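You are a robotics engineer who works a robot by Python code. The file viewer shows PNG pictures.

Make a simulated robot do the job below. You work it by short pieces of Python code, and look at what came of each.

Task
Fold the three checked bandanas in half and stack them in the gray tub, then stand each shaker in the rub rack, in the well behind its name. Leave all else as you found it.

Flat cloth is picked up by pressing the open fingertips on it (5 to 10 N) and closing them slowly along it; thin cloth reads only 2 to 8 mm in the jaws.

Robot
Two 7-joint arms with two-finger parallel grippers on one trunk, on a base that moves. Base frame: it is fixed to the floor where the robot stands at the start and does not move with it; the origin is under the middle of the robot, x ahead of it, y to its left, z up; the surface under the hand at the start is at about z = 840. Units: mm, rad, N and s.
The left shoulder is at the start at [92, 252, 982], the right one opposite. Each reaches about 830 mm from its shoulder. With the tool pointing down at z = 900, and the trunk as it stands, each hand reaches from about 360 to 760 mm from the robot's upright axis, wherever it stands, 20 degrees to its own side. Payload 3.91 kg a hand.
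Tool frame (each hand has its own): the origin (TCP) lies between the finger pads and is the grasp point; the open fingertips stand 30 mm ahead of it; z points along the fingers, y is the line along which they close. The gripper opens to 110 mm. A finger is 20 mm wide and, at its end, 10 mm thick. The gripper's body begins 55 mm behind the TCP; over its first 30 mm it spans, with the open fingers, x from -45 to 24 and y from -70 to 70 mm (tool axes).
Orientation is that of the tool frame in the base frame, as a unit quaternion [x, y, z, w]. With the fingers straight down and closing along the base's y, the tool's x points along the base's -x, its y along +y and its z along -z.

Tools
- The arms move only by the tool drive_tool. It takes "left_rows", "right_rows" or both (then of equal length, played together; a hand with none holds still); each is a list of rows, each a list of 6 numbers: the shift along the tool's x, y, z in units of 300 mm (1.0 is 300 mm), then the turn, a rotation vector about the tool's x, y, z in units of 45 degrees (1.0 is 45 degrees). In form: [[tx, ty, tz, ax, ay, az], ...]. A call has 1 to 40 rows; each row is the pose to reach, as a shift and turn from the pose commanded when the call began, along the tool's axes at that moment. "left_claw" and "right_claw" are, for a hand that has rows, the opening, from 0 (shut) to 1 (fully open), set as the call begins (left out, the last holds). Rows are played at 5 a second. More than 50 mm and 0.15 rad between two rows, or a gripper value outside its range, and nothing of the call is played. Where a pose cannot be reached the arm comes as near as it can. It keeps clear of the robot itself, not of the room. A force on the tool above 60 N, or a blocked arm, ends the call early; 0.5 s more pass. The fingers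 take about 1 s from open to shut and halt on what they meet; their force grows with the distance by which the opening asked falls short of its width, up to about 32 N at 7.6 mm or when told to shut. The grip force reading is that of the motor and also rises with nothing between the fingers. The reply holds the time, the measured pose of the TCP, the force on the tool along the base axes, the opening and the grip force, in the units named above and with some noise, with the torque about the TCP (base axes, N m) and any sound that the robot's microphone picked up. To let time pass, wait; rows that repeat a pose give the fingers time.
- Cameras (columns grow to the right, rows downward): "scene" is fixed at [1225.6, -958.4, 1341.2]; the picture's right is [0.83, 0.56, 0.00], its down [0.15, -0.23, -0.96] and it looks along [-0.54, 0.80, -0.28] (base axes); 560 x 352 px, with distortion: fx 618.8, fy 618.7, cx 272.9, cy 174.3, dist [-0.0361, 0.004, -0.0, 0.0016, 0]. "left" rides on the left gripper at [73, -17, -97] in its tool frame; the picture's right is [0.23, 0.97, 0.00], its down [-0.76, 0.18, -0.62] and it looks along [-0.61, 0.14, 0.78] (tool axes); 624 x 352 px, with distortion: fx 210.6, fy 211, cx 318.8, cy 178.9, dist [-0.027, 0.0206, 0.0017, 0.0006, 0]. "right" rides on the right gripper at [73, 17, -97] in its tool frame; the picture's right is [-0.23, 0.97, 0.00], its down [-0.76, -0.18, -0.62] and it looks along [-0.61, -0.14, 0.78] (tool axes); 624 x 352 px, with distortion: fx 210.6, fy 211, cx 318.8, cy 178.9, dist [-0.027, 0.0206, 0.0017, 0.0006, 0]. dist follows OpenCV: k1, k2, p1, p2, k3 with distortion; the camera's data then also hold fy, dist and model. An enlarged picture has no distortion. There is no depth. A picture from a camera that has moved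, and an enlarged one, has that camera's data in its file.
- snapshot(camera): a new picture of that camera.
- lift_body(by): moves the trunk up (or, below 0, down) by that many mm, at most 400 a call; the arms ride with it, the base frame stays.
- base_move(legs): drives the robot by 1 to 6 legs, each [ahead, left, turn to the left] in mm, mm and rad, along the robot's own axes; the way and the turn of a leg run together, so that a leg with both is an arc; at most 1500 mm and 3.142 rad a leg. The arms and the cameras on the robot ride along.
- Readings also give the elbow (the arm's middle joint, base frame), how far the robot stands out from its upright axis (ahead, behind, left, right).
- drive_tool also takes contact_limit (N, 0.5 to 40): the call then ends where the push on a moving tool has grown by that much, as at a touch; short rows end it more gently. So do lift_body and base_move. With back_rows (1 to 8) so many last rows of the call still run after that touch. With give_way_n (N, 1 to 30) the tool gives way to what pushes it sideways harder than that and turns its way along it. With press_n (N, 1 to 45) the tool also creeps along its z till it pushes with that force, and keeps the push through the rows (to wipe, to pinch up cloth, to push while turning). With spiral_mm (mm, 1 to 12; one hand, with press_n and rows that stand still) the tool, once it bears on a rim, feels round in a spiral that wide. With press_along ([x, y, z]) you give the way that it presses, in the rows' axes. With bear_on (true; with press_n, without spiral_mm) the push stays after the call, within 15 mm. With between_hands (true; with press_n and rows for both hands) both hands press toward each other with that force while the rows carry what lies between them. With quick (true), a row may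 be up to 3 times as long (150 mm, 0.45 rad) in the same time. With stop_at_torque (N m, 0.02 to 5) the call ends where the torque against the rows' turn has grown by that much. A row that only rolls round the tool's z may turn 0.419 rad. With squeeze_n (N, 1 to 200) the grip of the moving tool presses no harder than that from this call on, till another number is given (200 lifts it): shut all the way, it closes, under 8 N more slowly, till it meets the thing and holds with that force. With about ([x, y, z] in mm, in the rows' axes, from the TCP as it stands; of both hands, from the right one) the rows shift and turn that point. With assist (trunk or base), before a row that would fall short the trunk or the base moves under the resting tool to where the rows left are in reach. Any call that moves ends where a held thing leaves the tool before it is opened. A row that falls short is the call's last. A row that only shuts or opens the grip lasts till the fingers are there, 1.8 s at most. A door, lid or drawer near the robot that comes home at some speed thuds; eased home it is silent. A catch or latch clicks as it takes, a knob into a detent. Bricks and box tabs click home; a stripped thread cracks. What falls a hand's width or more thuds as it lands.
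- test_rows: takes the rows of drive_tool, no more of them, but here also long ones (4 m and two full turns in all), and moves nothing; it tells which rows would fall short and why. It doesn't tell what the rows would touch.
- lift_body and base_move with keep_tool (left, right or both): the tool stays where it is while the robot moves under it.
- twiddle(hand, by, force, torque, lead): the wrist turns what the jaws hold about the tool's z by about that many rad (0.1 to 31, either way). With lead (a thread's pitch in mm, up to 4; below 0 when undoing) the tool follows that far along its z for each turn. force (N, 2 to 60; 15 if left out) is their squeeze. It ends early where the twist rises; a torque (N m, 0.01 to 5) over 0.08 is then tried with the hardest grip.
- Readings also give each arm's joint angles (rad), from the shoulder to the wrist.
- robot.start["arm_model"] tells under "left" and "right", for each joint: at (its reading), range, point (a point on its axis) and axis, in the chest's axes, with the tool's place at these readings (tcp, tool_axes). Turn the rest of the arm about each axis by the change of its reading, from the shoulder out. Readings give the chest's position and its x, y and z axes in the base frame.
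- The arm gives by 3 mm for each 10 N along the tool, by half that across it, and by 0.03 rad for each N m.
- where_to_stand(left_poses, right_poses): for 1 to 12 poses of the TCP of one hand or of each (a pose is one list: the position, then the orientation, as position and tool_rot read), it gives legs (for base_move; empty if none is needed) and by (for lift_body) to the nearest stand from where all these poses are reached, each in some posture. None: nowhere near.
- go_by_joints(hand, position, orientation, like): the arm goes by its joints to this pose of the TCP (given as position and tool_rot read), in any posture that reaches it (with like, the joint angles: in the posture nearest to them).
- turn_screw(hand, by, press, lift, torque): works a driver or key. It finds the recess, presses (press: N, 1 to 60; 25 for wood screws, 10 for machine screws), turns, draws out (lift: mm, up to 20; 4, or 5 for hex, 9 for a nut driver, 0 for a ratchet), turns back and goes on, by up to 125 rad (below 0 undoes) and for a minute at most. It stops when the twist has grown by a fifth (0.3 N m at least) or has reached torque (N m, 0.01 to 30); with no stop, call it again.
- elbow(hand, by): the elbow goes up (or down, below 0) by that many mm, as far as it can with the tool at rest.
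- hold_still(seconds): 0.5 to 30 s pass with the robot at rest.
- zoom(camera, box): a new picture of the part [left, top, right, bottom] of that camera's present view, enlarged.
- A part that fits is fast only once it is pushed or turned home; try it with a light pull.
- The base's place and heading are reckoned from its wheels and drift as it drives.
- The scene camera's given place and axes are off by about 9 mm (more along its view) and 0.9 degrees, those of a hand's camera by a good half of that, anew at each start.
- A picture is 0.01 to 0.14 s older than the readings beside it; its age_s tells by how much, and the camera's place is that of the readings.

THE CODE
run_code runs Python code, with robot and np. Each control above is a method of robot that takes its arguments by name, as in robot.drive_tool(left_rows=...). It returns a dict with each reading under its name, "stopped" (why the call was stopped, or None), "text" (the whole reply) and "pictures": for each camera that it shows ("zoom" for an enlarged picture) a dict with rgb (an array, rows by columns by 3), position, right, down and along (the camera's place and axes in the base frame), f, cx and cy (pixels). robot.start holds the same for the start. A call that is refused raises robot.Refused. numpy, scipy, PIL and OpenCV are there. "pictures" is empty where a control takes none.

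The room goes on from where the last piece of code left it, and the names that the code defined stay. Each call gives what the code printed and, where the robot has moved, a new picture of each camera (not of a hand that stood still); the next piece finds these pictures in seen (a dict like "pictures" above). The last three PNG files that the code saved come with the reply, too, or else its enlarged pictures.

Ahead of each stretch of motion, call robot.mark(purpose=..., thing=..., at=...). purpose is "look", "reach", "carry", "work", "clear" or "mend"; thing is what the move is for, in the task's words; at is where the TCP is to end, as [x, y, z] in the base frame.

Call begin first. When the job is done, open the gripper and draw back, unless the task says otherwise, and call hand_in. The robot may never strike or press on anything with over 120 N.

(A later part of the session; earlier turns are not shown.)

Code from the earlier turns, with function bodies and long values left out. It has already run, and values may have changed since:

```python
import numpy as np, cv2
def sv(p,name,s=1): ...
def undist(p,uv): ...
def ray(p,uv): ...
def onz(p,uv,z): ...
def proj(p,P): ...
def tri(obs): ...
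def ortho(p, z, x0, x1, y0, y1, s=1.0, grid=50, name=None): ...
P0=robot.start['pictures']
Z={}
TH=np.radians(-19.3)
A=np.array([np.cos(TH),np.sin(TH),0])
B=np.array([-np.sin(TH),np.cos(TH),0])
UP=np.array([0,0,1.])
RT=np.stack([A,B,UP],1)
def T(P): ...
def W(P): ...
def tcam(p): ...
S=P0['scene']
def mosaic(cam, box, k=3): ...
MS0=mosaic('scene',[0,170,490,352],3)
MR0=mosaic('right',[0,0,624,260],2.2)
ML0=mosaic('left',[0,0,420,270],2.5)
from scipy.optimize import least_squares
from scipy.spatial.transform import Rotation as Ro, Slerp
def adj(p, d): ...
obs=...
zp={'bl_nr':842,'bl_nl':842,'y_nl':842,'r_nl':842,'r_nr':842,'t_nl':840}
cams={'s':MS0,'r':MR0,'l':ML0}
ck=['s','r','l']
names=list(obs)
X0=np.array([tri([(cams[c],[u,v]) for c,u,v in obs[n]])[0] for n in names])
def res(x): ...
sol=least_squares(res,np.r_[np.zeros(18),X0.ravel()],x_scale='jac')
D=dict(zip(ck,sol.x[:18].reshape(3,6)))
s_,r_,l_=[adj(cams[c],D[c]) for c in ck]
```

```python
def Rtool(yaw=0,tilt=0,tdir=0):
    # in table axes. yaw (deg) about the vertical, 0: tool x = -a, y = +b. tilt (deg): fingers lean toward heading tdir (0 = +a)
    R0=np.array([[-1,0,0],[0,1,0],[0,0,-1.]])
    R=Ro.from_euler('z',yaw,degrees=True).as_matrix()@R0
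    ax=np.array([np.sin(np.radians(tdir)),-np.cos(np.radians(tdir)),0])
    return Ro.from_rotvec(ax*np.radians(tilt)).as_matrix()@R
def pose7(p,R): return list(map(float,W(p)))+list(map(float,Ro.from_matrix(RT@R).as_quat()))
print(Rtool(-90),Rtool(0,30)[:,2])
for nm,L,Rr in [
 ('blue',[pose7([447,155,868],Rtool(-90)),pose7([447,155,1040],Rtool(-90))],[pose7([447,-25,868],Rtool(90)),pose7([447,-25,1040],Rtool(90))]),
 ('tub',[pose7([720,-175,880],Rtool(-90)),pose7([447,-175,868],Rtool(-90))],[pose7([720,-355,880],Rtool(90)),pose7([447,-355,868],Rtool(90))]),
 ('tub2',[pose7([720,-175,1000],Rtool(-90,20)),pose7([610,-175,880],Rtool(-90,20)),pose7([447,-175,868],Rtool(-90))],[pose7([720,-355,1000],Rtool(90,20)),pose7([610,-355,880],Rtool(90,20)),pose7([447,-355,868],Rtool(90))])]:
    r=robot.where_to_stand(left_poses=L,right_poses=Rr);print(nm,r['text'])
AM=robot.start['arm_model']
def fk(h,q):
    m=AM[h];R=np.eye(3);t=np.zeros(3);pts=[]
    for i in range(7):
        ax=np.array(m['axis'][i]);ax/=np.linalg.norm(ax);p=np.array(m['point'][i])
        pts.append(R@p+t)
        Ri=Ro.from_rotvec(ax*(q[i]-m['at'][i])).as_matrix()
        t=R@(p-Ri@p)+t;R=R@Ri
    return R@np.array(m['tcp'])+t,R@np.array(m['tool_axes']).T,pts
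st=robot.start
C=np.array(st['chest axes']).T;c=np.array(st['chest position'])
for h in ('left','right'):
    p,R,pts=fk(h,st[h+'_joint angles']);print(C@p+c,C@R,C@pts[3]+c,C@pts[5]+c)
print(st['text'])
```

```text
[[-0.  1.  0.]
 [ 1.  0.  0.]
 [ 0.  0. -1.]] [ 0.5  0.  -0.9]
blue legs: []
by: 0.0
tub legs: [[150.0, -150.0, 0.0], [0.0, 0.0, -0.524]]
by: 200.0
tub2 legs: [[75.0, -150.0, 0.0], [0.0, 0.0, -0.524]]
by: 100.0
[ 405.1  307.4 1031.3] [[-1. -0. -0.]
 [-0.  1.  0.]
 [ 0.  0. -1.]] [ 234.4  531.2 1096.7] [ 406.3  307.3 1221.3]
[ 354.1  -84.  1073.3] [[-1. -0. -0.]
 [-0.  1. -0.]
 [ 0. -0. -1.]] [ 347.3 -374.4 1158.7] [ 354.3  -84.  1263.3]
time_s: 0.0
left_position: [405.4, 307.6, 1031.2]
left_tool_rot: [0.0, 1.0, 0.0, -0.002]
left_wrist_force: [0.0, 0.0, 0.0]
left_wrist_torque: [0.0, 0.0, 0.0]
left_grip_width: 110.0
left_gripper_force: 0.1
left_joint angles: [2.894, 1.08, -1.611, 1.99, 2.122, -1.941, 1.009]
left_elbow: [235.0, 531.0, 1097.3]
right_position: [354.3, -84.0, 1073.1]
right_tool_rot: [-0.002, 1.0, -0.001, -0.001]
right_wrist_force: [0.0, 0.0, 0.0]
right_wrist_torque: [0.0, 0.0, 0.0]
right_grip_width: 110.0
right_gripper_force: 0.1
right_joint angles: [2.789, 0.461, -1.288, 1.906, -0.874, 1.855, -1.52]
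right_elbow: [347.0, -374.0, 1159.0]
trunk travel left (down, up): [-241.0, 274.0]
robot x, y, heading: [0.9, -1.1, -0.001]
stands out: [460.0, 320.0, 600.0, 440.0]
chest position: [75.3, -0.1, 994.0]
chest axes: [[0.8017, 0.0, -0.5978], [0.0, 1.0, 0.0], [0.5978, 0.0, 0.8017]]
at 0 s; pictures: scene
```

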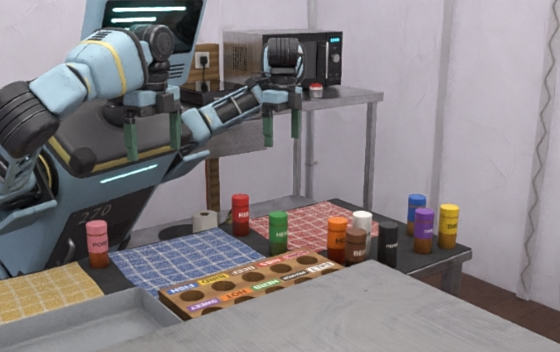

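```python
def rodr(ax,a):
    K=np.array([[0,-ax[2],ax[1]],[ax[2],0,-ax[0]],[-ax[1],ax[0],0]])
    return np.eye(3)+np.sin(a)*K+(1-np.cos(a))*K@K
AX={h:np.array(AM[h]['axis'])/np.linalg.norm(AM[h]['axis'],axis=1,keepdims=True) for h in AM}
PT={h:np.array(AM[h]['point']) for h in AM}
def fkj(h,q):
    m=AM[h];R=np.eye(3);t=np.zeros(3);pts=[];axs=[]
    for i in range(7):
        ax=AX[h][i];p=PT[h][i]
        pts.append(R@p+t);axs.append(R@ax)
        Ri=rodr(ax,q[i]-m['at'][i])
        t=R@(p-Ri@p)+t;R=R@Ri
    P=R@np.array(m['tcp'])+t;pts=np.array(pts);axs=np.array(axs)
    J=np.vstack([np.cross(axs,P-pts).T,axs.T*200])
    return P,R@np.array(m['tool_axes']).T,pts,J
def ik(h,p,R,q0,it=60):
    rg=np.array(AM[h]['range']);lo=rg[:,0]+.03;hi=rg[:,1]-.03;q=np.clip(np.array(q0,float),lo,hi)
    for k in range(it):
        P,Rc,pts,J=fkj(h,q)
        e=np.r_[p-P,200*Ro.from_matrix(R@Rc.T).as_rotvec()]
        n=np.linalg.norm(e)
        if n<.3: break
        if n>60: e*=60/n
        free=np.ones(7,bool)
        for _ in range(3):
            Jf=J*free;dq=Jf.T@np.linalg.solve(Jf@Jf.T+100*np.eye(6),e)
            bad=((q<=lo+1e-6)&(dq<0))|((q>=hi-1e-6)&(dq>0))
            if not bad.any():break
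            free&=~bad
        q=np.clip(q+dq,lo,hi)
    return q,n,pts
def chest(x=75.3,z=994,bow=36.7):
    b=np.radians(bow);return np.array([x,0,z]),np.array([[np.cos(b),0,np.sin(b)],[0,1,0],[-np.sin(b),0,np.cos(b)]])
def scan(h,b,R,ch,As=range(360,781,40),Zs=(1120,1060,1000,940,870)):
    c,C=ch
    for z in Zs:
        s=''
        for a in As:
            q,n,pts=ik(h,C.T@(np.array([a,b,z])-c),C.T@R,st[h+'_joint angles'])
            s+=' %3d:%-4s'%(a,'ok' if n<1 else int(n))
        print(z,s)
for nm,ch in (('now',chest()),('+150',chest(z=1144))):
  for tl in (0,25):
    print(nm,'tilt',tl);scan('left',90,Rtool(-90,tl),ch);scan('right',-90,Rtool(90,tl),ch)
```

```text
now tilt 0
1120  360:ok   400:ok   440:ok   480:ok   520:ok   560:ok   600:ok   640:97   680:93   720:250  760:133 
1060  360:ok   400:ok   440:ok   480:ok   520:ok   560:ok   600:ok   640:ok   680:105  720:135  760:280 
1000  360:ok   400:ok   440:ok   480:ok   520:ok   560:ok   600:ok   640:ok   680:1    720:64   760:149 
940  360:ok   400:ok   440:ok   480:ok   520:ok   560:ok   600:ok   640:ok   680:ok   720:61   760:65  
870  360:ok   400:ok   440:ok   480:ok   520:ok   560:ok   600:ok   640:ok   680:ok   720:13   760:133 
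1120  360:19   400:39   440:58   480:78   520:98   560:118  600:139  640:160  680:182  720:205  760:404 
1060  360:2    400:24   440:45   480:65   520:86   560:107  600:128  640:150  680:173  720:197  760:306 
1000  360:ok   400:13   440:35   480:57   520:78   560:99   600:121  640:143  680:389  720:265  760:382 
940  360:ok   400:8    440:30   480:52   520:74   560:96   600:288  640:150  680:256  720:405  760:443 
870  360:ok   400:10   440:31   480:66   520:201  560:291  600:284  640:314  680:360  720:403  760:448 
now tilt 25
1120  360:ok   400:ok   440:ok   480:ok   520:ok   560:ok   600:ok   640:ok   680:ok   720:7    760:42  
1060  360:ok   400:ok   440:ok   480:ok   520:ok   560:ok   600:ok   640:ok   680:ok   720:ok   760:26  
1000  360:ok   400:ok   440:ok   480:ok   520:ok   560:ok   600:ok   640:ok   680:ok   720:ok   760:ok  
940  360:ok   400:ok   440:ok   480:ok   520:ok   560:ok   600:ok   640:ok   680:ok   720:ok   760:ok  
870  360:6    400:ok   440:ok   480:ok   520:ok   560:ok   600:ok   640:ok   680:ok   720:ok   760:ok  
1120  360:8    400:27   440:45   480:64   520:83   560:274  600:183  640:316  680:381  720:330  760:159 
1060  360:ok   400:10   440:30   480:50   520:237  560:149  600:271  640:176  680:120  720:130  760:139 
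1000  360:ok   400:ok   440:33   480:226  520:154  560:67   600:79   640:90   680:101  720:111  760:120 
940  360:ok   400:ok   440:9    480:36   520:37   560:50   600:61   640:72   680:82   720:92   760:104 
870  360:6    400:ok   440:ok   480:5    520:17   560:29   600:40   640:51   680:62   720:80   760:104 
+150 tilt 0
1120  360:ok   400:ok   440:ok   480:ok   520:ok   560:ok   600:ok   640:ok   680:ok   720:116  760:195 
1060  360:ok   400:ok   440:ok   480:ok   520:ok   560:ok   600:ok   640:ok   680:ok   720:36   760:104 
1000  360:ok   400:ok   440:ok   480:ok   520:ok   560:ok   600:ok   640:ok   680:ok   720:9    760:95  
940  360:ok   400:ok   440:ok   480:ok   520:ok   560:ok   600:ok   640:ok   680:ok   720:5    760:47  
870  360:ok   400:ok   440:ok   480:ok   520:ok   560:ok   600:ok   640:ok   680:ok   720:10   760:177 
1120  360:ok   400:10   440:32   480:54   520:75   560:97   600:168  640:146  680:375  720:372  760:434 
1060  360:ok   400:8    440:30   480:52   520:73   560:228  600:176  640:281  680:297  720:387  760:433 
1000  360:ok   400:11   440:115  480:294  520:212  560:232  600:274  640:321  680:363  720:408  760:445 
940  360:ok   400:30   440:102  480:157  520:196  560:246  600:291  640:343  680:278  720:402  760:389 
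870  360:ok   400:7    440:91   480:148  520:138  560:238  600:270  640:177  680:339  720:352  760:386 
+150 tilt 25
1120  360:ok   400:ok   440:ok   480:ok   520:ok   560:ok   600:ok   640:ok   680:ok   720:ok   760:ok  
1060  360:ok   400:ok   440:ok   480:ok   520:ok   560:ok   600:ok   640:ok   680:ok   720:ok   760:ok  
1000  360:9    400:ok   440:ok   480:ok   520:ok   560:ok   600:ok   640:ok   680:ok   720:ok   760:ok  
940  360:11   400:ok   440:ok   480:ok   520:ok   560:ok   600:ok   640:ok   680:ok   720:ok   760:ok  
870  360:ok   400:ok   440:ok   480:ok   520:ok   560:ok   600:ok   640:ok   680:ok   720:ok   760:ok  
1120  360:ok   400:ok   440:42   480:78   520:46   560:58   600:70   640:81   680:92   720:101  760:111 
1060  360:ok   400:ok   440:2    480:16   520:29   560:41   600:52   640:63   680:73   720:84   760:101 
1000  360:9    400:ok   440:ok   480:ok   520:12   560:23   600:34   640:45   680:61   720:208  760:84  
940  360:11   400:ok   440:ok   480:ok   520:ok   560:6    600:19   640:192  680:45   720:247  760:261 
870  360:ok   400:ok   440:ok   480:ok   520:ok   560:ok   600:6    640:20   680:35   720:215  760:262
at 0 s; pictures: none, as the robot has not moved
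```

```python
from scipy.interpolate import PchipInterpolator, CubicSpline
scan('right',-95,Rtool(-90,0),chest());scan('right',-95,Rtool(-90,22),chest())
last=dict(robot.start)
def upd(r,show=True):
    global last
    for k,v in r.items():
        if k not in('pictures',): last[k]=v
    if show: status(r)
    return r
def cur(h):
    return T(last[h+'_position']),RT.T@Ro.from_quat(last[h+'_tool_rot']).as_matrix()
def status(r):
    print('t',r.get('time_s'),'stopped:',r.get('stopped'))
    for h in('left','right'):
        p,R=cur(h)
        print(' ',h,p,'z',np.round(R[:,2],2).tolist(),'yaw %.1f'%np.degrees(np.arctan2(-R[0,1],R[1,1])),'F',T(last[h+'_wrist_force']),'w',last[h+'_grip_width'],'g',last[h+'_gripper_force'],'elb',T(last[h+'_elbow']),'q',np.round(last[h+'_joint angles'],2).tolist())
    x,y,th=last['robot x, y, heading']
    print('  base',T([x,y,0])[:2],'hd %.2f'%np.degrees(th-TH),'chest',T(last['chest position']))
    known=('time_s','left_','right_','trunk','robot x','stands','chest')
    for l in r['text'].split('\n'):
        if not l.startswith(known): print('  >',l)
def path(ways,vmax=42,wmax=.125,ease=2.5):
    # ways: {hand:[(p,R),...]} in table axes; a smooth way from the present pose through these
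    hs=list(ways);n=len(ways[hs[0]]);K={}
    for h in hs:
        p0,R0=cur(h);ps=[p0]+[np.asarray(w[0],float) for w in ways[h]];Rs=[R0]+[w[1] for w in ways[h]]
        K[h]=(np.array(ps),np.array([Ro.from_matrix(R0.T@R).as_rotvec() for R in Rs]),p0,R0)
    seg=np.max([np.maximum(np.linalg.norm(np.diff(K[h][0],axis=0),axis=1)/vmax,np.linalg.norm(np.diff(K[h][1],axis=0),axis=1)/wmax) for h in hs],0)+1e-3
    s=np.r_[0,np.cumsum(seg)]
    F={h:(PchipInterpolator(s,K[h][0]),PchipInterpolator(s,K[h][1])) for h in hs}
    u=np.linspace(0,s[-1],400)
    d=np.max([np.maximum(np.linalg.norm(np.diff(F[h][0](u),axis=0),axis=1)/vmax,np.linalg.norm(np.diff(F[h][1](u),axis=0),axis=1)/wmax) for h in hs],0)+1e-9
    L=np.r_[0,np.cumsum(d)]
    N=max(2,int(np.ceil(L[-1]+ease)));e=min(ease,N/2)
    t=np.linspace(0,N,1000);v=np.minimum(1,np.minimum(t,N-t)/max(e,1e-6));c=np.r_[0,np.cumsum((v[1:]+v[:-1])/2)];c=c/c[-1]*L[-1]
    uu=np.interp(np.interp(np.arange(1,N+1),t,c),L,u)
    out={};poses={}
    for h in hs:
        _,_,p0,R0=K[h];P=F[h][0](uu);V=F[h][1](uu)
        out[h+'_rows']=np.c_[(P-p0)@R0/300,V/(np.pi/4)].tolist()
    return out
def test(ways,**k):
    rows=path(ways,**k);r=robot.test_rows(**rows);print(len(list(rows.values())[0]),'rows:',r['text'][:900]);return rows
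def go(ways,vmax=42,wmax=.125,ease=2.5,hold=0,**k):
    rows=path(ways,vmax,wmax,ease)
    for kk in rows: rows[kk]+= [rows[kk][-1]]*hold
    return upd(robot.drive_tool(**rows,**k))
def mark(purpose,thing,at): robot.mark(purpose=purpose,thing=thing,at=[float(x) for x in W(at)])
def leg(a,b,hd=0):
    x,y,th=last['robot x, y, heading'];d=W([a,b,0])[:2]-[x,y];dt=TH+np.radians(hd)-th
    m=th+dt/2;v=np.array([[np.cos(m),np.sin(m)],[-np.sin(m),np.cos(m)]])@d/np.sinc(dt/2/np.pi)
    return [float(v[0]),float(v[1]),float(dt)]
print(leg(0,66))
```

```text
1120  360:ok   400:ok   440:ok   480:ok   520:ok   560:ok   600:ok   640:11   680:185  720:163  760:174 
1060  360:ok   400:ok   440:ok   480:ok   520:ok   560:ok   600:ok   640:ok   680:114  720:183  760:104 
1000  360:ok   400:ok   440:ok   480:ok   520:ok   560:ok   600:ok   640:ok   680:ok   720:163  760:197 
940  360:ok   400:ok   440:ok   480:ok   520:ok   560:ok   600:ok   640:ok   680:ok   720:66   760:142 
870  360:ok   400:ok   440:ok   480:ok   520:ok   560:ok   600:ok   640:ok   680:ok   720:11   760:97  
1120  360:ok   400:ok   440:ok   480:ok   520:ok   560:ok   600:ok   640:ok   680:ok   720:44   760:157 
1060  360:ok   400:ok   440:ok   480:ok   520:ok   560:ok   600:ok   640:ok   680:ok   720:ok   760:76  
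1000  360:ok   400:ok   440:ok   480:ok   520:ok   560:ok   600:ok   640:ok   680:ok   720:ok   760:3   
940  360:ok   400:ok   440:ok   480:ok   520:ok   560:ok   600:ok   640:ok   680:ok   720:ok   760:ok  
870  360:3    400:ok   440:ok   480:ok   520:ok   560:ok   600:ok   640:ok   680:ok   720:ok   760:ok  
[10.005822849364945, 66.31589475742918, -0.3358485456349056]
at 0 s; pictures: none, as the robot has not moved
```

```python
mark('reach','blue checked bandana',[447,66,960])
r=upd(robot.base_move(legs=[leg(0,66)]))
print(last['stands out'])
```

```text
t 1.7 stopped: None
  left [ 402.7  377.3 1031.1] z [-0.01, -0.0, -1.0] yaw 0.3 F [ 0.   0.  -0.4] w 110.0 g 0.1 elb [ 230.7  600.  1097. ] q [2.89, 1.08, -1.61, 1.99, 2.12, -1.94, 1.01]
  right [ 354.2  -14.8 1073.2] z [-0.0, -0.0, -1.0] yaw 0.7 F [-0.  -0.2 -0.3] w 110.0 g 0.1 elb [ 348.3 -304.9 1158.9] q [2.79, 0.46, -1.29, 1.91, -0.87, 1.86, -1.52]
  base [-1.2 69.3] hd 0.56 chest [ 74.7  67.7 993.8]
[460.0, 320.0, 600.0, 440.0]
at 2 s; pictures: scene, right, left
```

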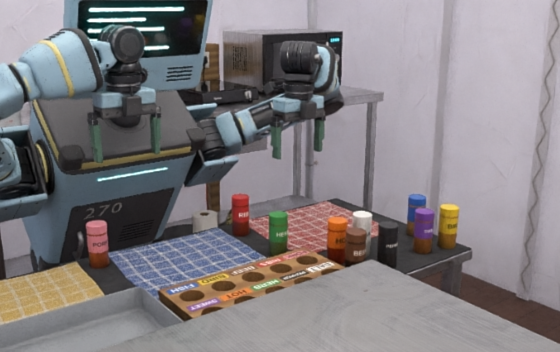

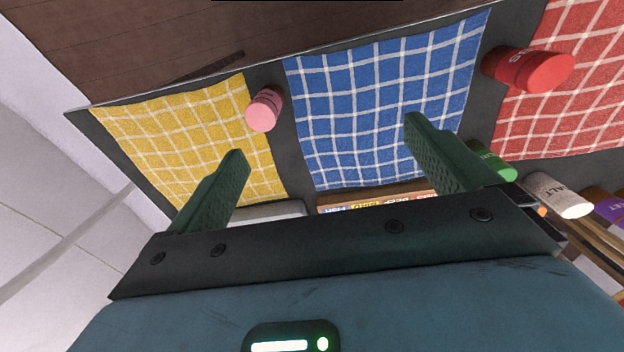

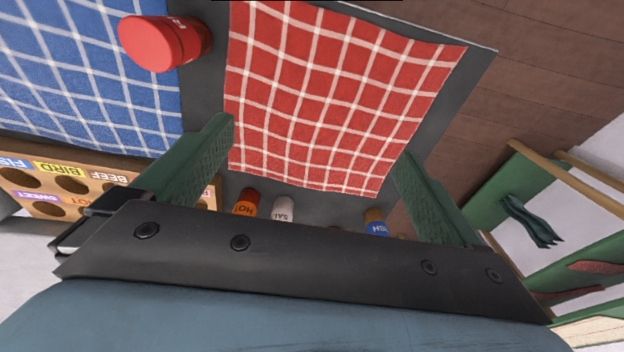

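```python
MR1=mosaic('right',[0,0,624,240],2.2);ML1=mosaic('left',[0,0,624,250],2.2)
ortho(tcam(adj(MR1,D['r'])),842,290,660,-160,300,2.5,grid=25,name='a.png')
ortho(tcam(adj(ML1,D['l'])),842,290,760,-60,600,1.8,grid=25,name='b.png')
ways={'left':[([440,190,1005],Rtool(-60)),([449,161,945],Rtool(-90))],'right':[([415,-29,1020],Rtool(-60)),([444,-29,945],Rtool(-90))]}
test(ways);
```

```text
16 rows: every row is in reach
at 2 s; pictures: scene, a.png, b.png
```

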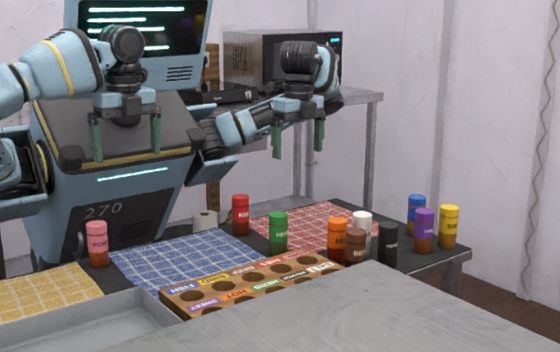

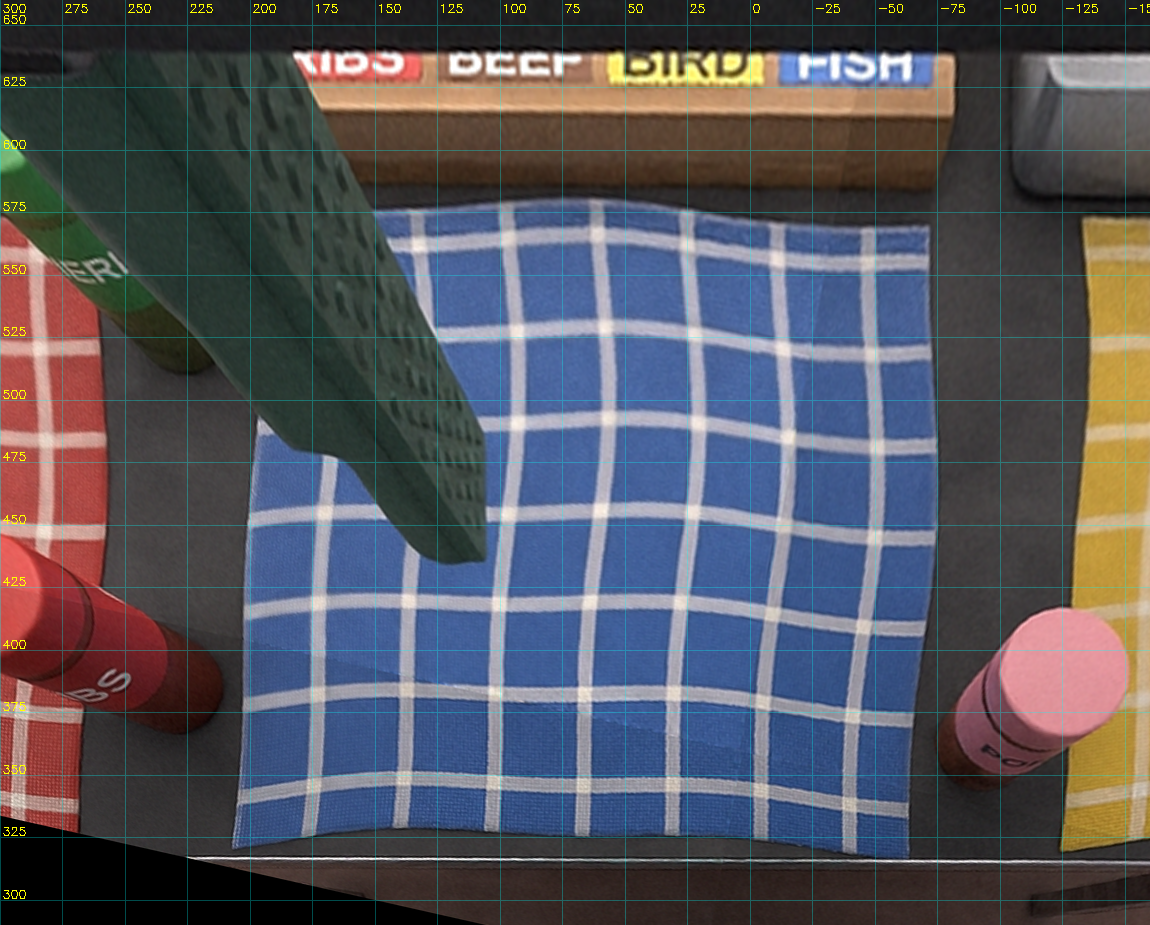

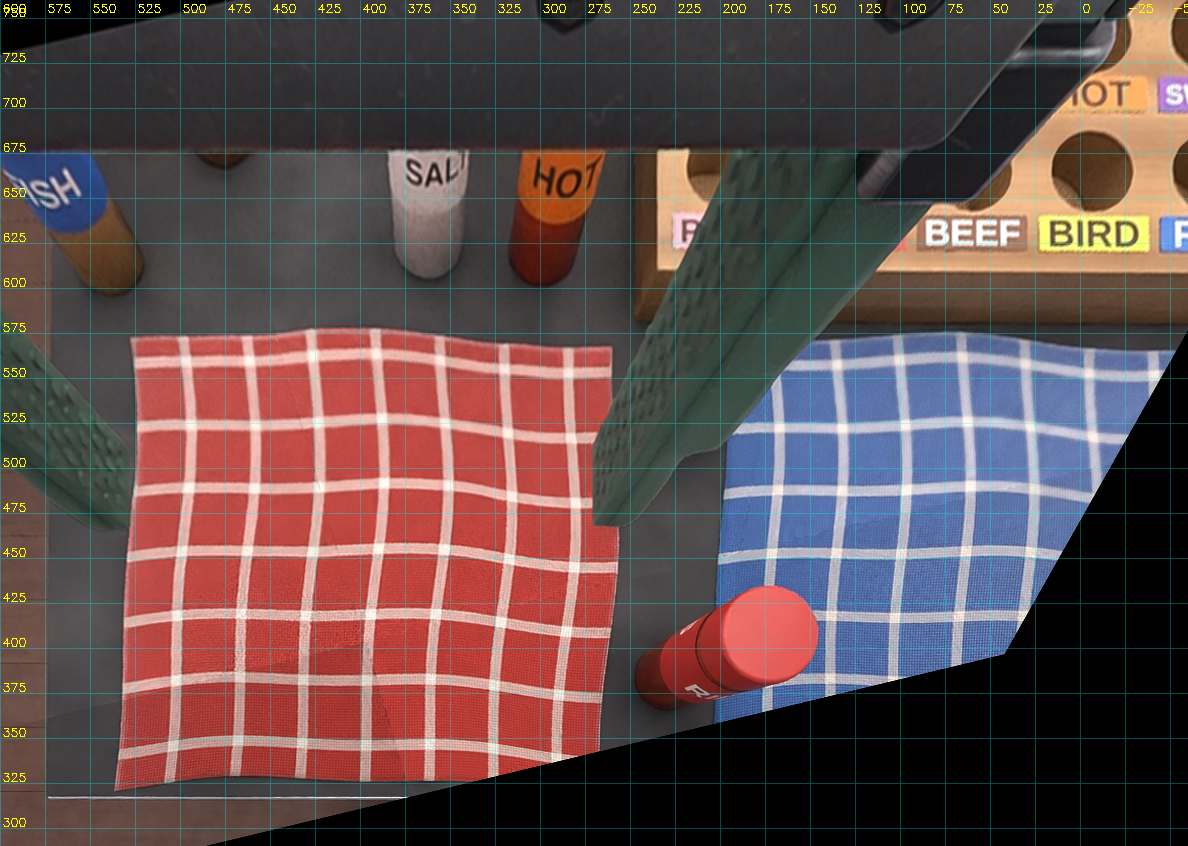

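```python
ways={'left':[([440,200,1000],Rtool(-60)),([451,157,912],Rtool(-92))],'right':[([415,-27,1005],Rtool(-60)),([443,-30,912],Rtool(-92))]}
mark('reach','blue checked bandana',[451,157,870])
r=go(ways,left_claw=50/110,right_claw=50/110)
MR2=mosaic('right',[0,0,624,240],2);ML2=mosaic('left',[0,0,624,240],2)
ortho(tcam(adj(MR2,D['r'])),842,290,620,-200,100,2.5,grid=25,name='a.png')
ortho(tcam(adj(ML2,D['l'])),842,290,620,-20,280,2.5,grid=25,name='b.png');
```

```text
t 5.4 stopped: None
  left [451.3 157.5 912. ] z [-0.0, 0.01, -1.0] yaw -91.9 F [-0.2 -0.1 -0.3] w 50.2 g 0.1 elb [ 384.3  454.7 1062.1] q [2.47, 0.5, -1.5, 1.93, 1.85, -1.68, -0.16]
  right [443.1 -29.9 911.8] z [0.0, -0.0, -1.0] yaw -92.0 F [0.2 0.2 0.1] w 50.2 g 0.1 elb [ 370.4 -329.  1097. ] q [2.62, 0.54, -1.66, 1.98, -1.21, 1.56, -0.11]
  base [-1.3 69.6] hd 0.45 chest [ 74.6  67.8 993.8]
  > left joints allow a turn about the tool's z of: [2.793, -3.316]
  > right joints allow a turn about the tool's z of: [3.142, -2.967]
at 5 s; pictures: scene, right, left, a.png, b.png
```

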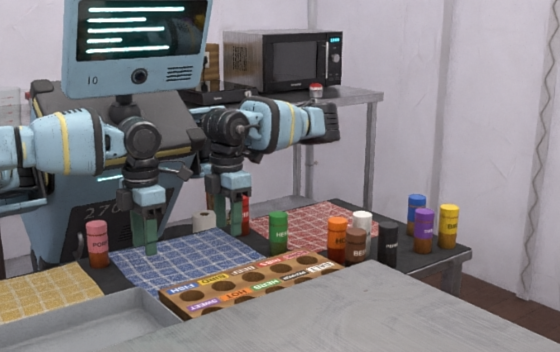

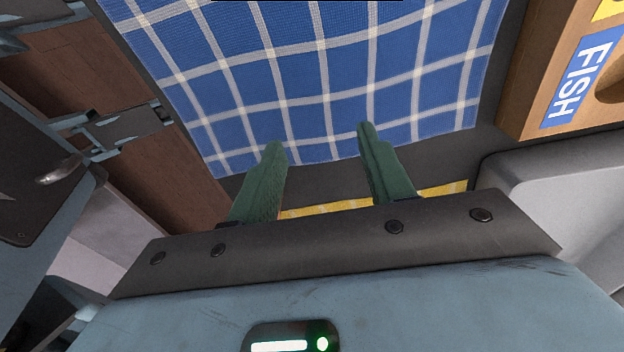

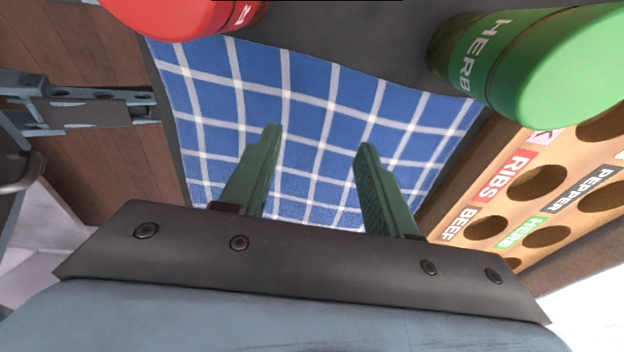

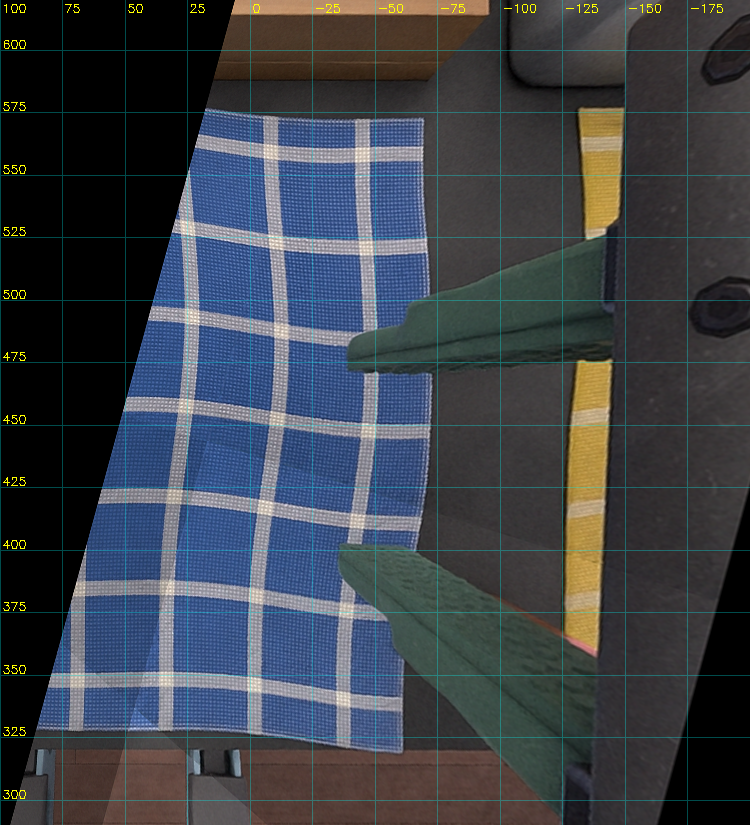

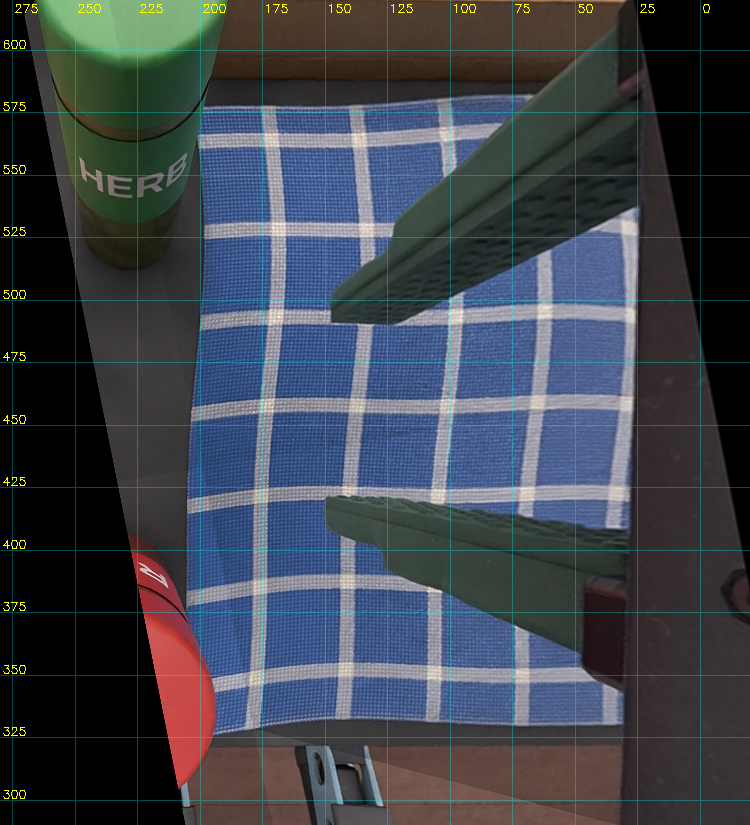

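```python
r=go({'left':[([454,159,877],Rtool(-92))],'right':[([447,-28,877],Rtool(-92))]},vmax=25,ease=1.5)
mark('work','blue checked bandana',[454,159,870])
still=[[0,0,0,0,0,0]]
r=upd(robot.drive_tool(left_rows=still*5,right_rows=still*5,press_n=7))
```

```text
t 6.5 stopped: None
  left [453.8 158.9 877.1] z [-0.0, -0.0, -1.0] yaw -92.0 F [ 0.3 -0.4 -0.2] w 50.2 g 0.0 elb [ 385.9  459.5 1047. ] q [2.42, 0.52, -1.55, 1.96, 1.79, -1.61, -0.17]
  right [446.6 -28.  877. ] z [-0.01, 0.0, -1.0] yaw -91.9 F [ 0.5  0.2 -0.1] w 50.2 g 0.1 elb [ 376.6 -329.  1079. ] q [2.55, 0.54, -1.69, 2.0, -1.28, 1.5, -0.1]
  base [-1.3 69.6] hd 0.45 chest [ 74.7  67.7 993.7]
  > left joints allow a turn about the tool's z of: [2.793, -3.316]
  > right joints allow a turn about the tool's z of: [3.142, -2.967]
t 7.8 stopped: None
  left [453.6 158.8 870.4] z [-0.0, -0.0, -1.0] yaw -92.1 F [0.8 0.1 7.7] w 50.2 g 0.1 elb [ 386.7  459.6 1041.8] q [2.41, 0.52, -1.56, 1.96, 1.78, -1.61, -0.16]
  right [446.8 -28.  869.9] z [-0.01, 0.0, -1.0] yaw -91.9 F [ 0.7 -0.3  6.6] w 50.2 g 0.1 elb [ 379.1 -329.2 1074.1] q [2.54, 0.54, -1.7, 2.0, -1.29, 1.49, -0.1]
  base [-1.2 69.6] hd 0.45 chest [ 74.2  67.7 993.8]
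  > left joints allow a turn about the tool's z of: [2.793, -3.316]
  > right joints allow a turn about the tool's z of: [3.142, -2.967]
at 8 s; pictures: scene, right, left
```

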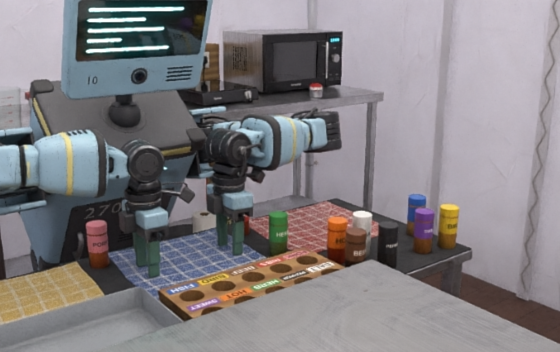

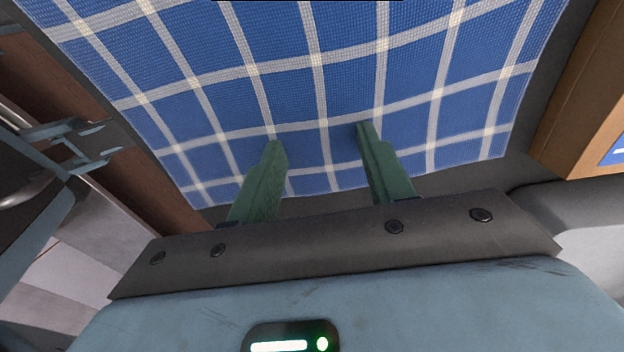

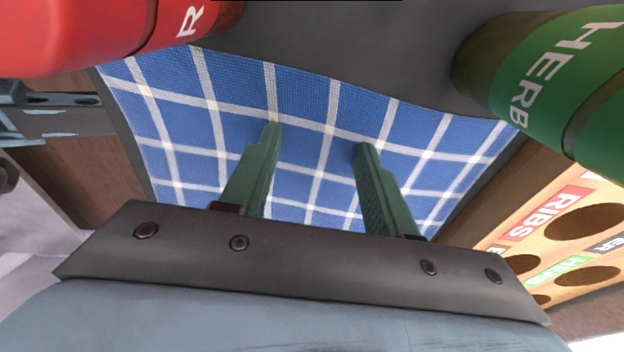

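```python
r=upd(robot.drive_tool(left_rows=still*9,right_rows=still*9,press_n=7,left_claw=0,right_claw=0,squeeze_n=7.5))
z=robot.zoom(camera='scene',box=[90,200,290,325])['pictures']['zoom'];sv(z,'a.png',2)
```

```text
t 13.6 stopped: None
  left [454.2 158.1 870.1] z [0.0, -0.0, -1.0] yaw -91.9 F [ 1.7 -0.6  7.8] w 2.2 g 7.3 elb [ 386.7  459.9 1041. ] q [2.41, 0.52, -1.55, 1.96, 1.77, -1.61, -0.16]
  right [446.3 -27.6 869.9] z [-0.0, 0.01, -1.0] yaw -92.0 F [-0.8 -1.   6.9] w 1.9 g 11.8 elb [ 379.1 -329.2 1074.1] q [2.54, 0.54, -1.7, 2.0, -1.3, 1.49, -0.1]
  base [-1.2 69.6] hd 0.45 chest [ 74.1  67.5 994. ]
  > left joints allow a turn about the tool's z of: [2.793, -3.316]
  > right joints allow a turn about the tool's z of: [3.142, -2.967]
at 14 s; pictures: scene, right, left, a.png
```

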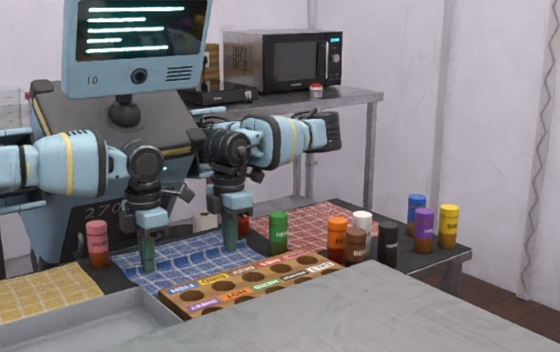

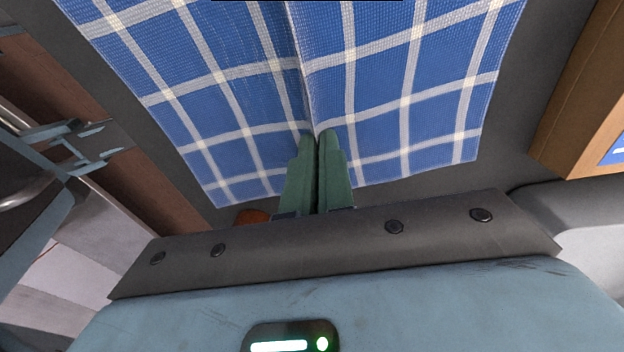

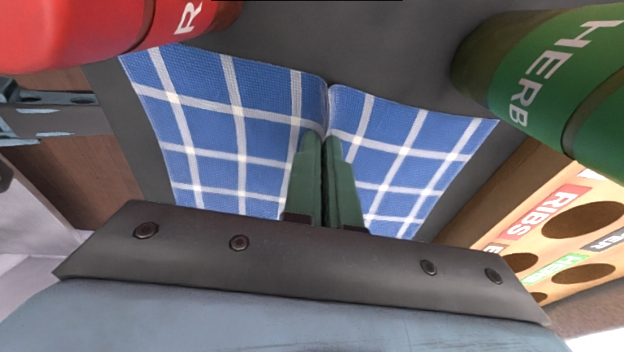

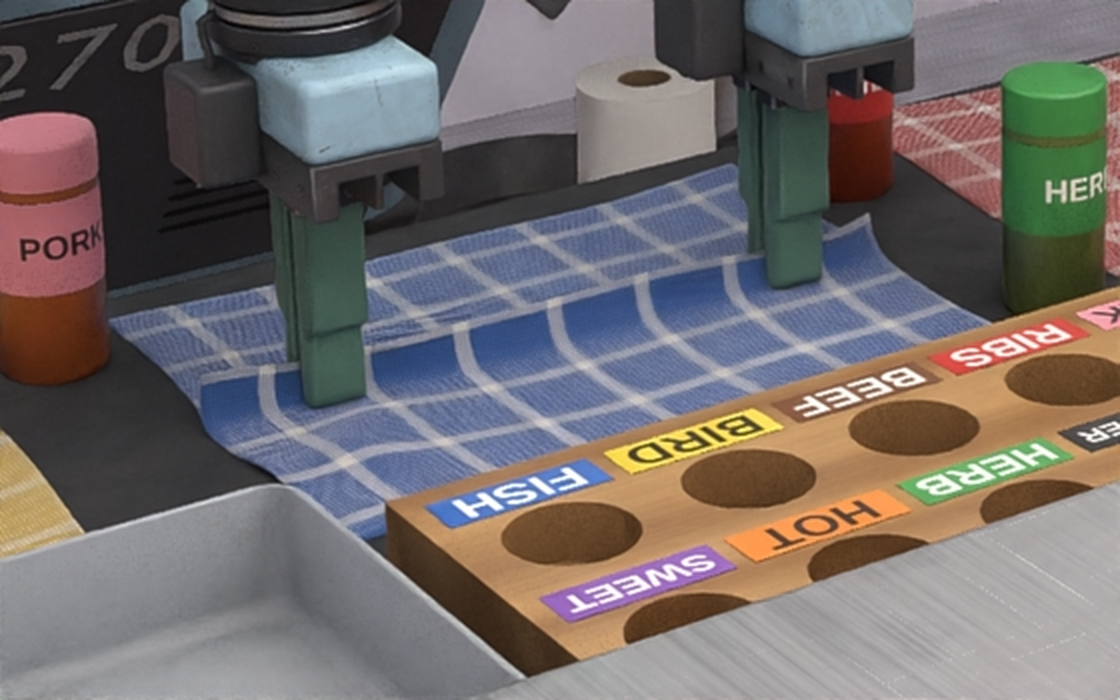

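```python
mark('work','blue checked bandana',[454,159,1050])
r=go({'left':[([454,158.5,1050],Rtool(-92))],'right':[([446.5,-27.6,1050],Rtool(-92))]},vmax=24,left_claw=0,right_claw=0,squeeze_n=20)
z=robot.zoom(camera='scene',box=[70,130,310,280])['pictures']['zoom'];sv(z,'a.png',2)
```

```text
t 16.3 stopped: None
  left [ 454.1  158.6 1046.4] z [-0.0, 0.0, -1.0] yaw -92.0 F [ 0.2 -0.5 -0.5] w 1.9 g 18.5 elb [ 367.2  433.7 1128. ] q [2.68, 0.43, -1.38, 1.68, 2.05, -1.89, -0.25]
  right [ 446.9  -27.7 1046.9] z [-0.0, 0.0, -1.0] yaw -92.0 F [-0.   0.1 -0.3] w 1.9 g 20.3 elb [ 351.  -309.4 1151.9] q [2.79, 0.48, -1.51, 1.72, -1.0, 1.8, -0.21]
  base [-1.2 69.6] hd 0.45 chest [ 74.9  67.8 993.2]
  > left joints allow a turn about the tool's z of: [2.793, -3.316]
  > right joints allow a turn about the tool's z of: [3.316, -2.793]
at 17 s; pictures: scene, right, left, a.png
```

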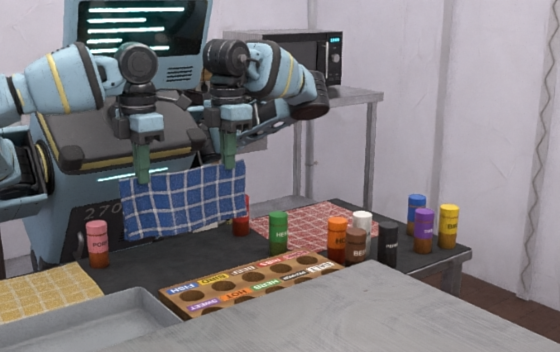

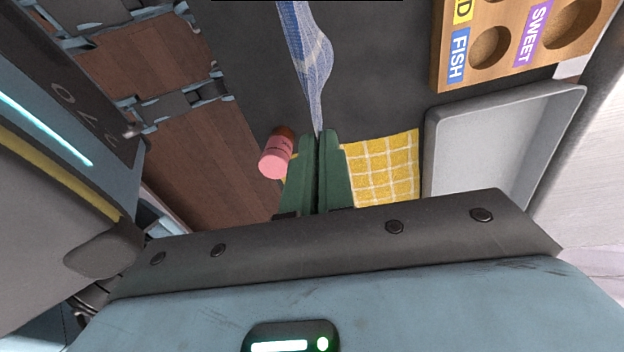

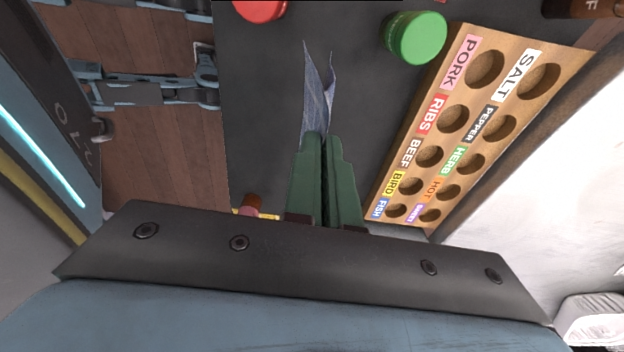

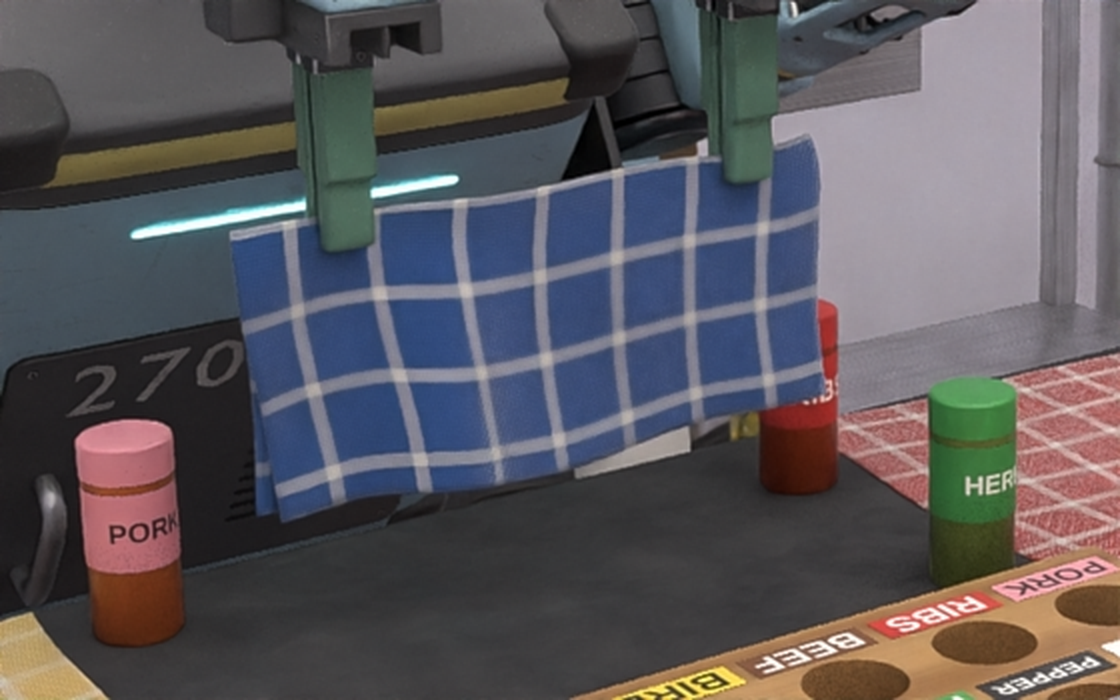

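```python
def ona(p,uv,a):
    q=tcam(p);d=ray(q,uv);o=q['position'];return o+d*((a-o[0])/d[:,0])[:,None]
zs=adj(z,D['s'])
print(ona(zs,np.array([[345,249],[745,183],[232,232],[808,135],[282,521],[258,514],[825,393],[565,470]])/2,452))
MR3=mosaic('right',[312,0,624,230],3);ML3=mosaic('left',[312,0,624,260],3)
ortho(tcam(adj(MR3,D['r'])),882,540,800,-300,0,2.5,grid=25,name='a.png')
ortho(tcam(adj(ML3,D['l'])),869,540,800,-120,280,2.5,grid=25,name='b.png');
```

```text
[[ 452.   -35.5 1018.6]
 [ 452.   152.6 1015.4]
 [ 452.   -81.8 1033.5]
 [ 452.   185.9 1031.9]
 [ 452.   -69.3  911.1]
 [ 452.   -79.1  916.5]
 [ 452.   193.2  910.5]
 [ 452.    59.1  903.7]]
at 17 s; pictures: a.png, b.png
```

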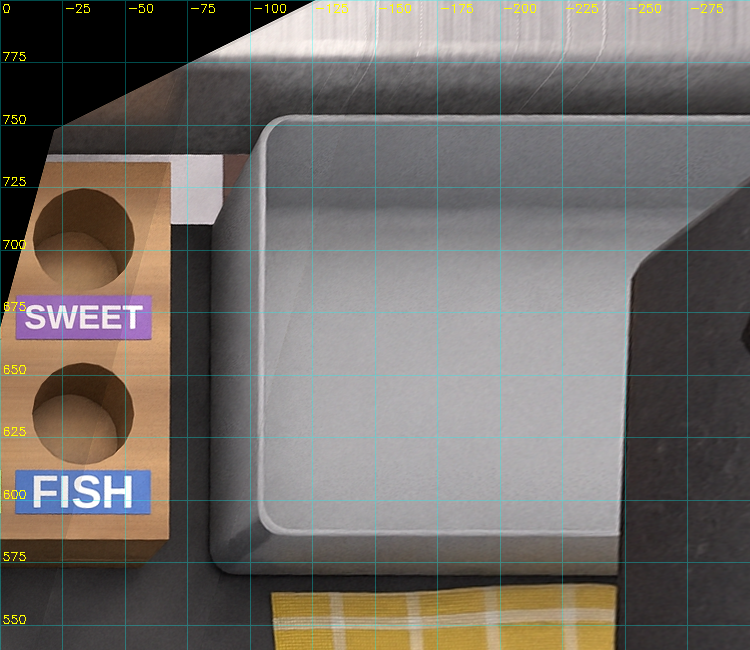

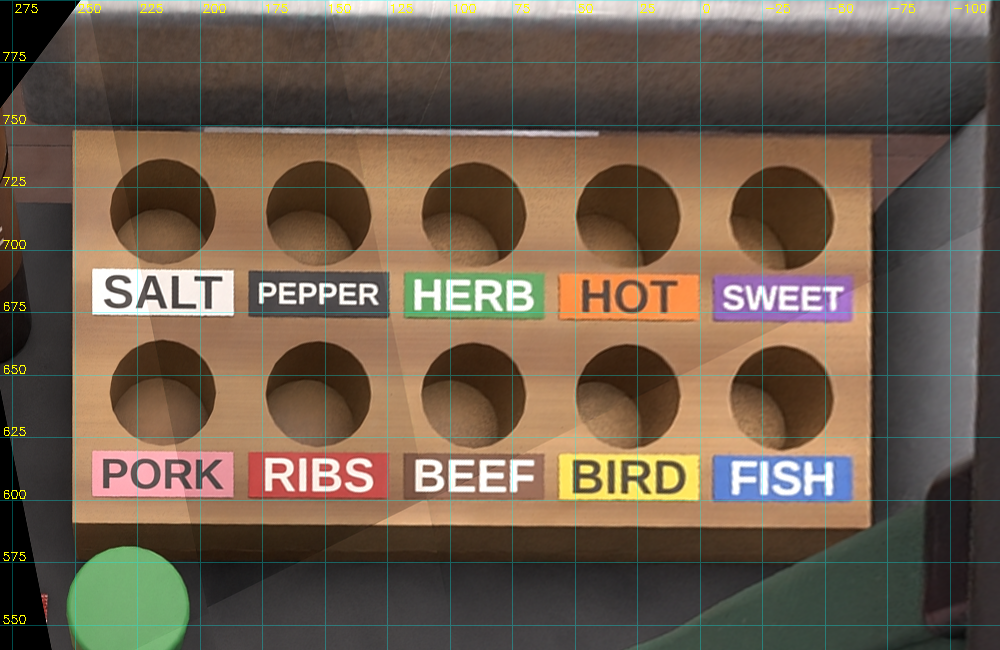

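```python
mark('carry','blue checked bandana',[634,-169,880])
r=upd(robot.base_move(legs=[leg(0,-258)]))
MR4=mosaic('right',[200,0,624,230],2.5);ML4=mosaic('left',[200,0,624,260],2.5)
ortho(tcam(adj(MR4,D['r'])),882,500,800,-480,-200,2.5,grid=25,name='a.png')
ortho(tcam(adj(ML4,D['l'])),882,500,800,-440,-60,2.5,grid=25,name='b.png');
```

```text
t 20.4 stopped: None
  left [ 455.7 -166.4 1046.4] z [0.0, 0.0, -1.0] yaw -92.2 F [ 0.4 -0.8 -0.3] w 1.9 g 18.3 elb [ 370.   108.3 1128.2] q [2.68, 0.43, -1.38, 1.68, 2.05, -1.89, -0.25]
  right [ 447.8 -353.1 1046.4] z [-0.0, 0.0, -1.0] yaw -92.2 F [ 0.1  0.6 -0.1] w 1.9 g 19.2 elb [ 351.4 -634.4 1152. ] q [2.79, 0.48, -1.51, 1.72, -1.0, 1.8, -0.21]
  base [   2.4 -258.1] hd 0.11 chest [  76.  -256.3  993.2]
at 20 s; pictures: scene, right, left, a.png, b.png
```

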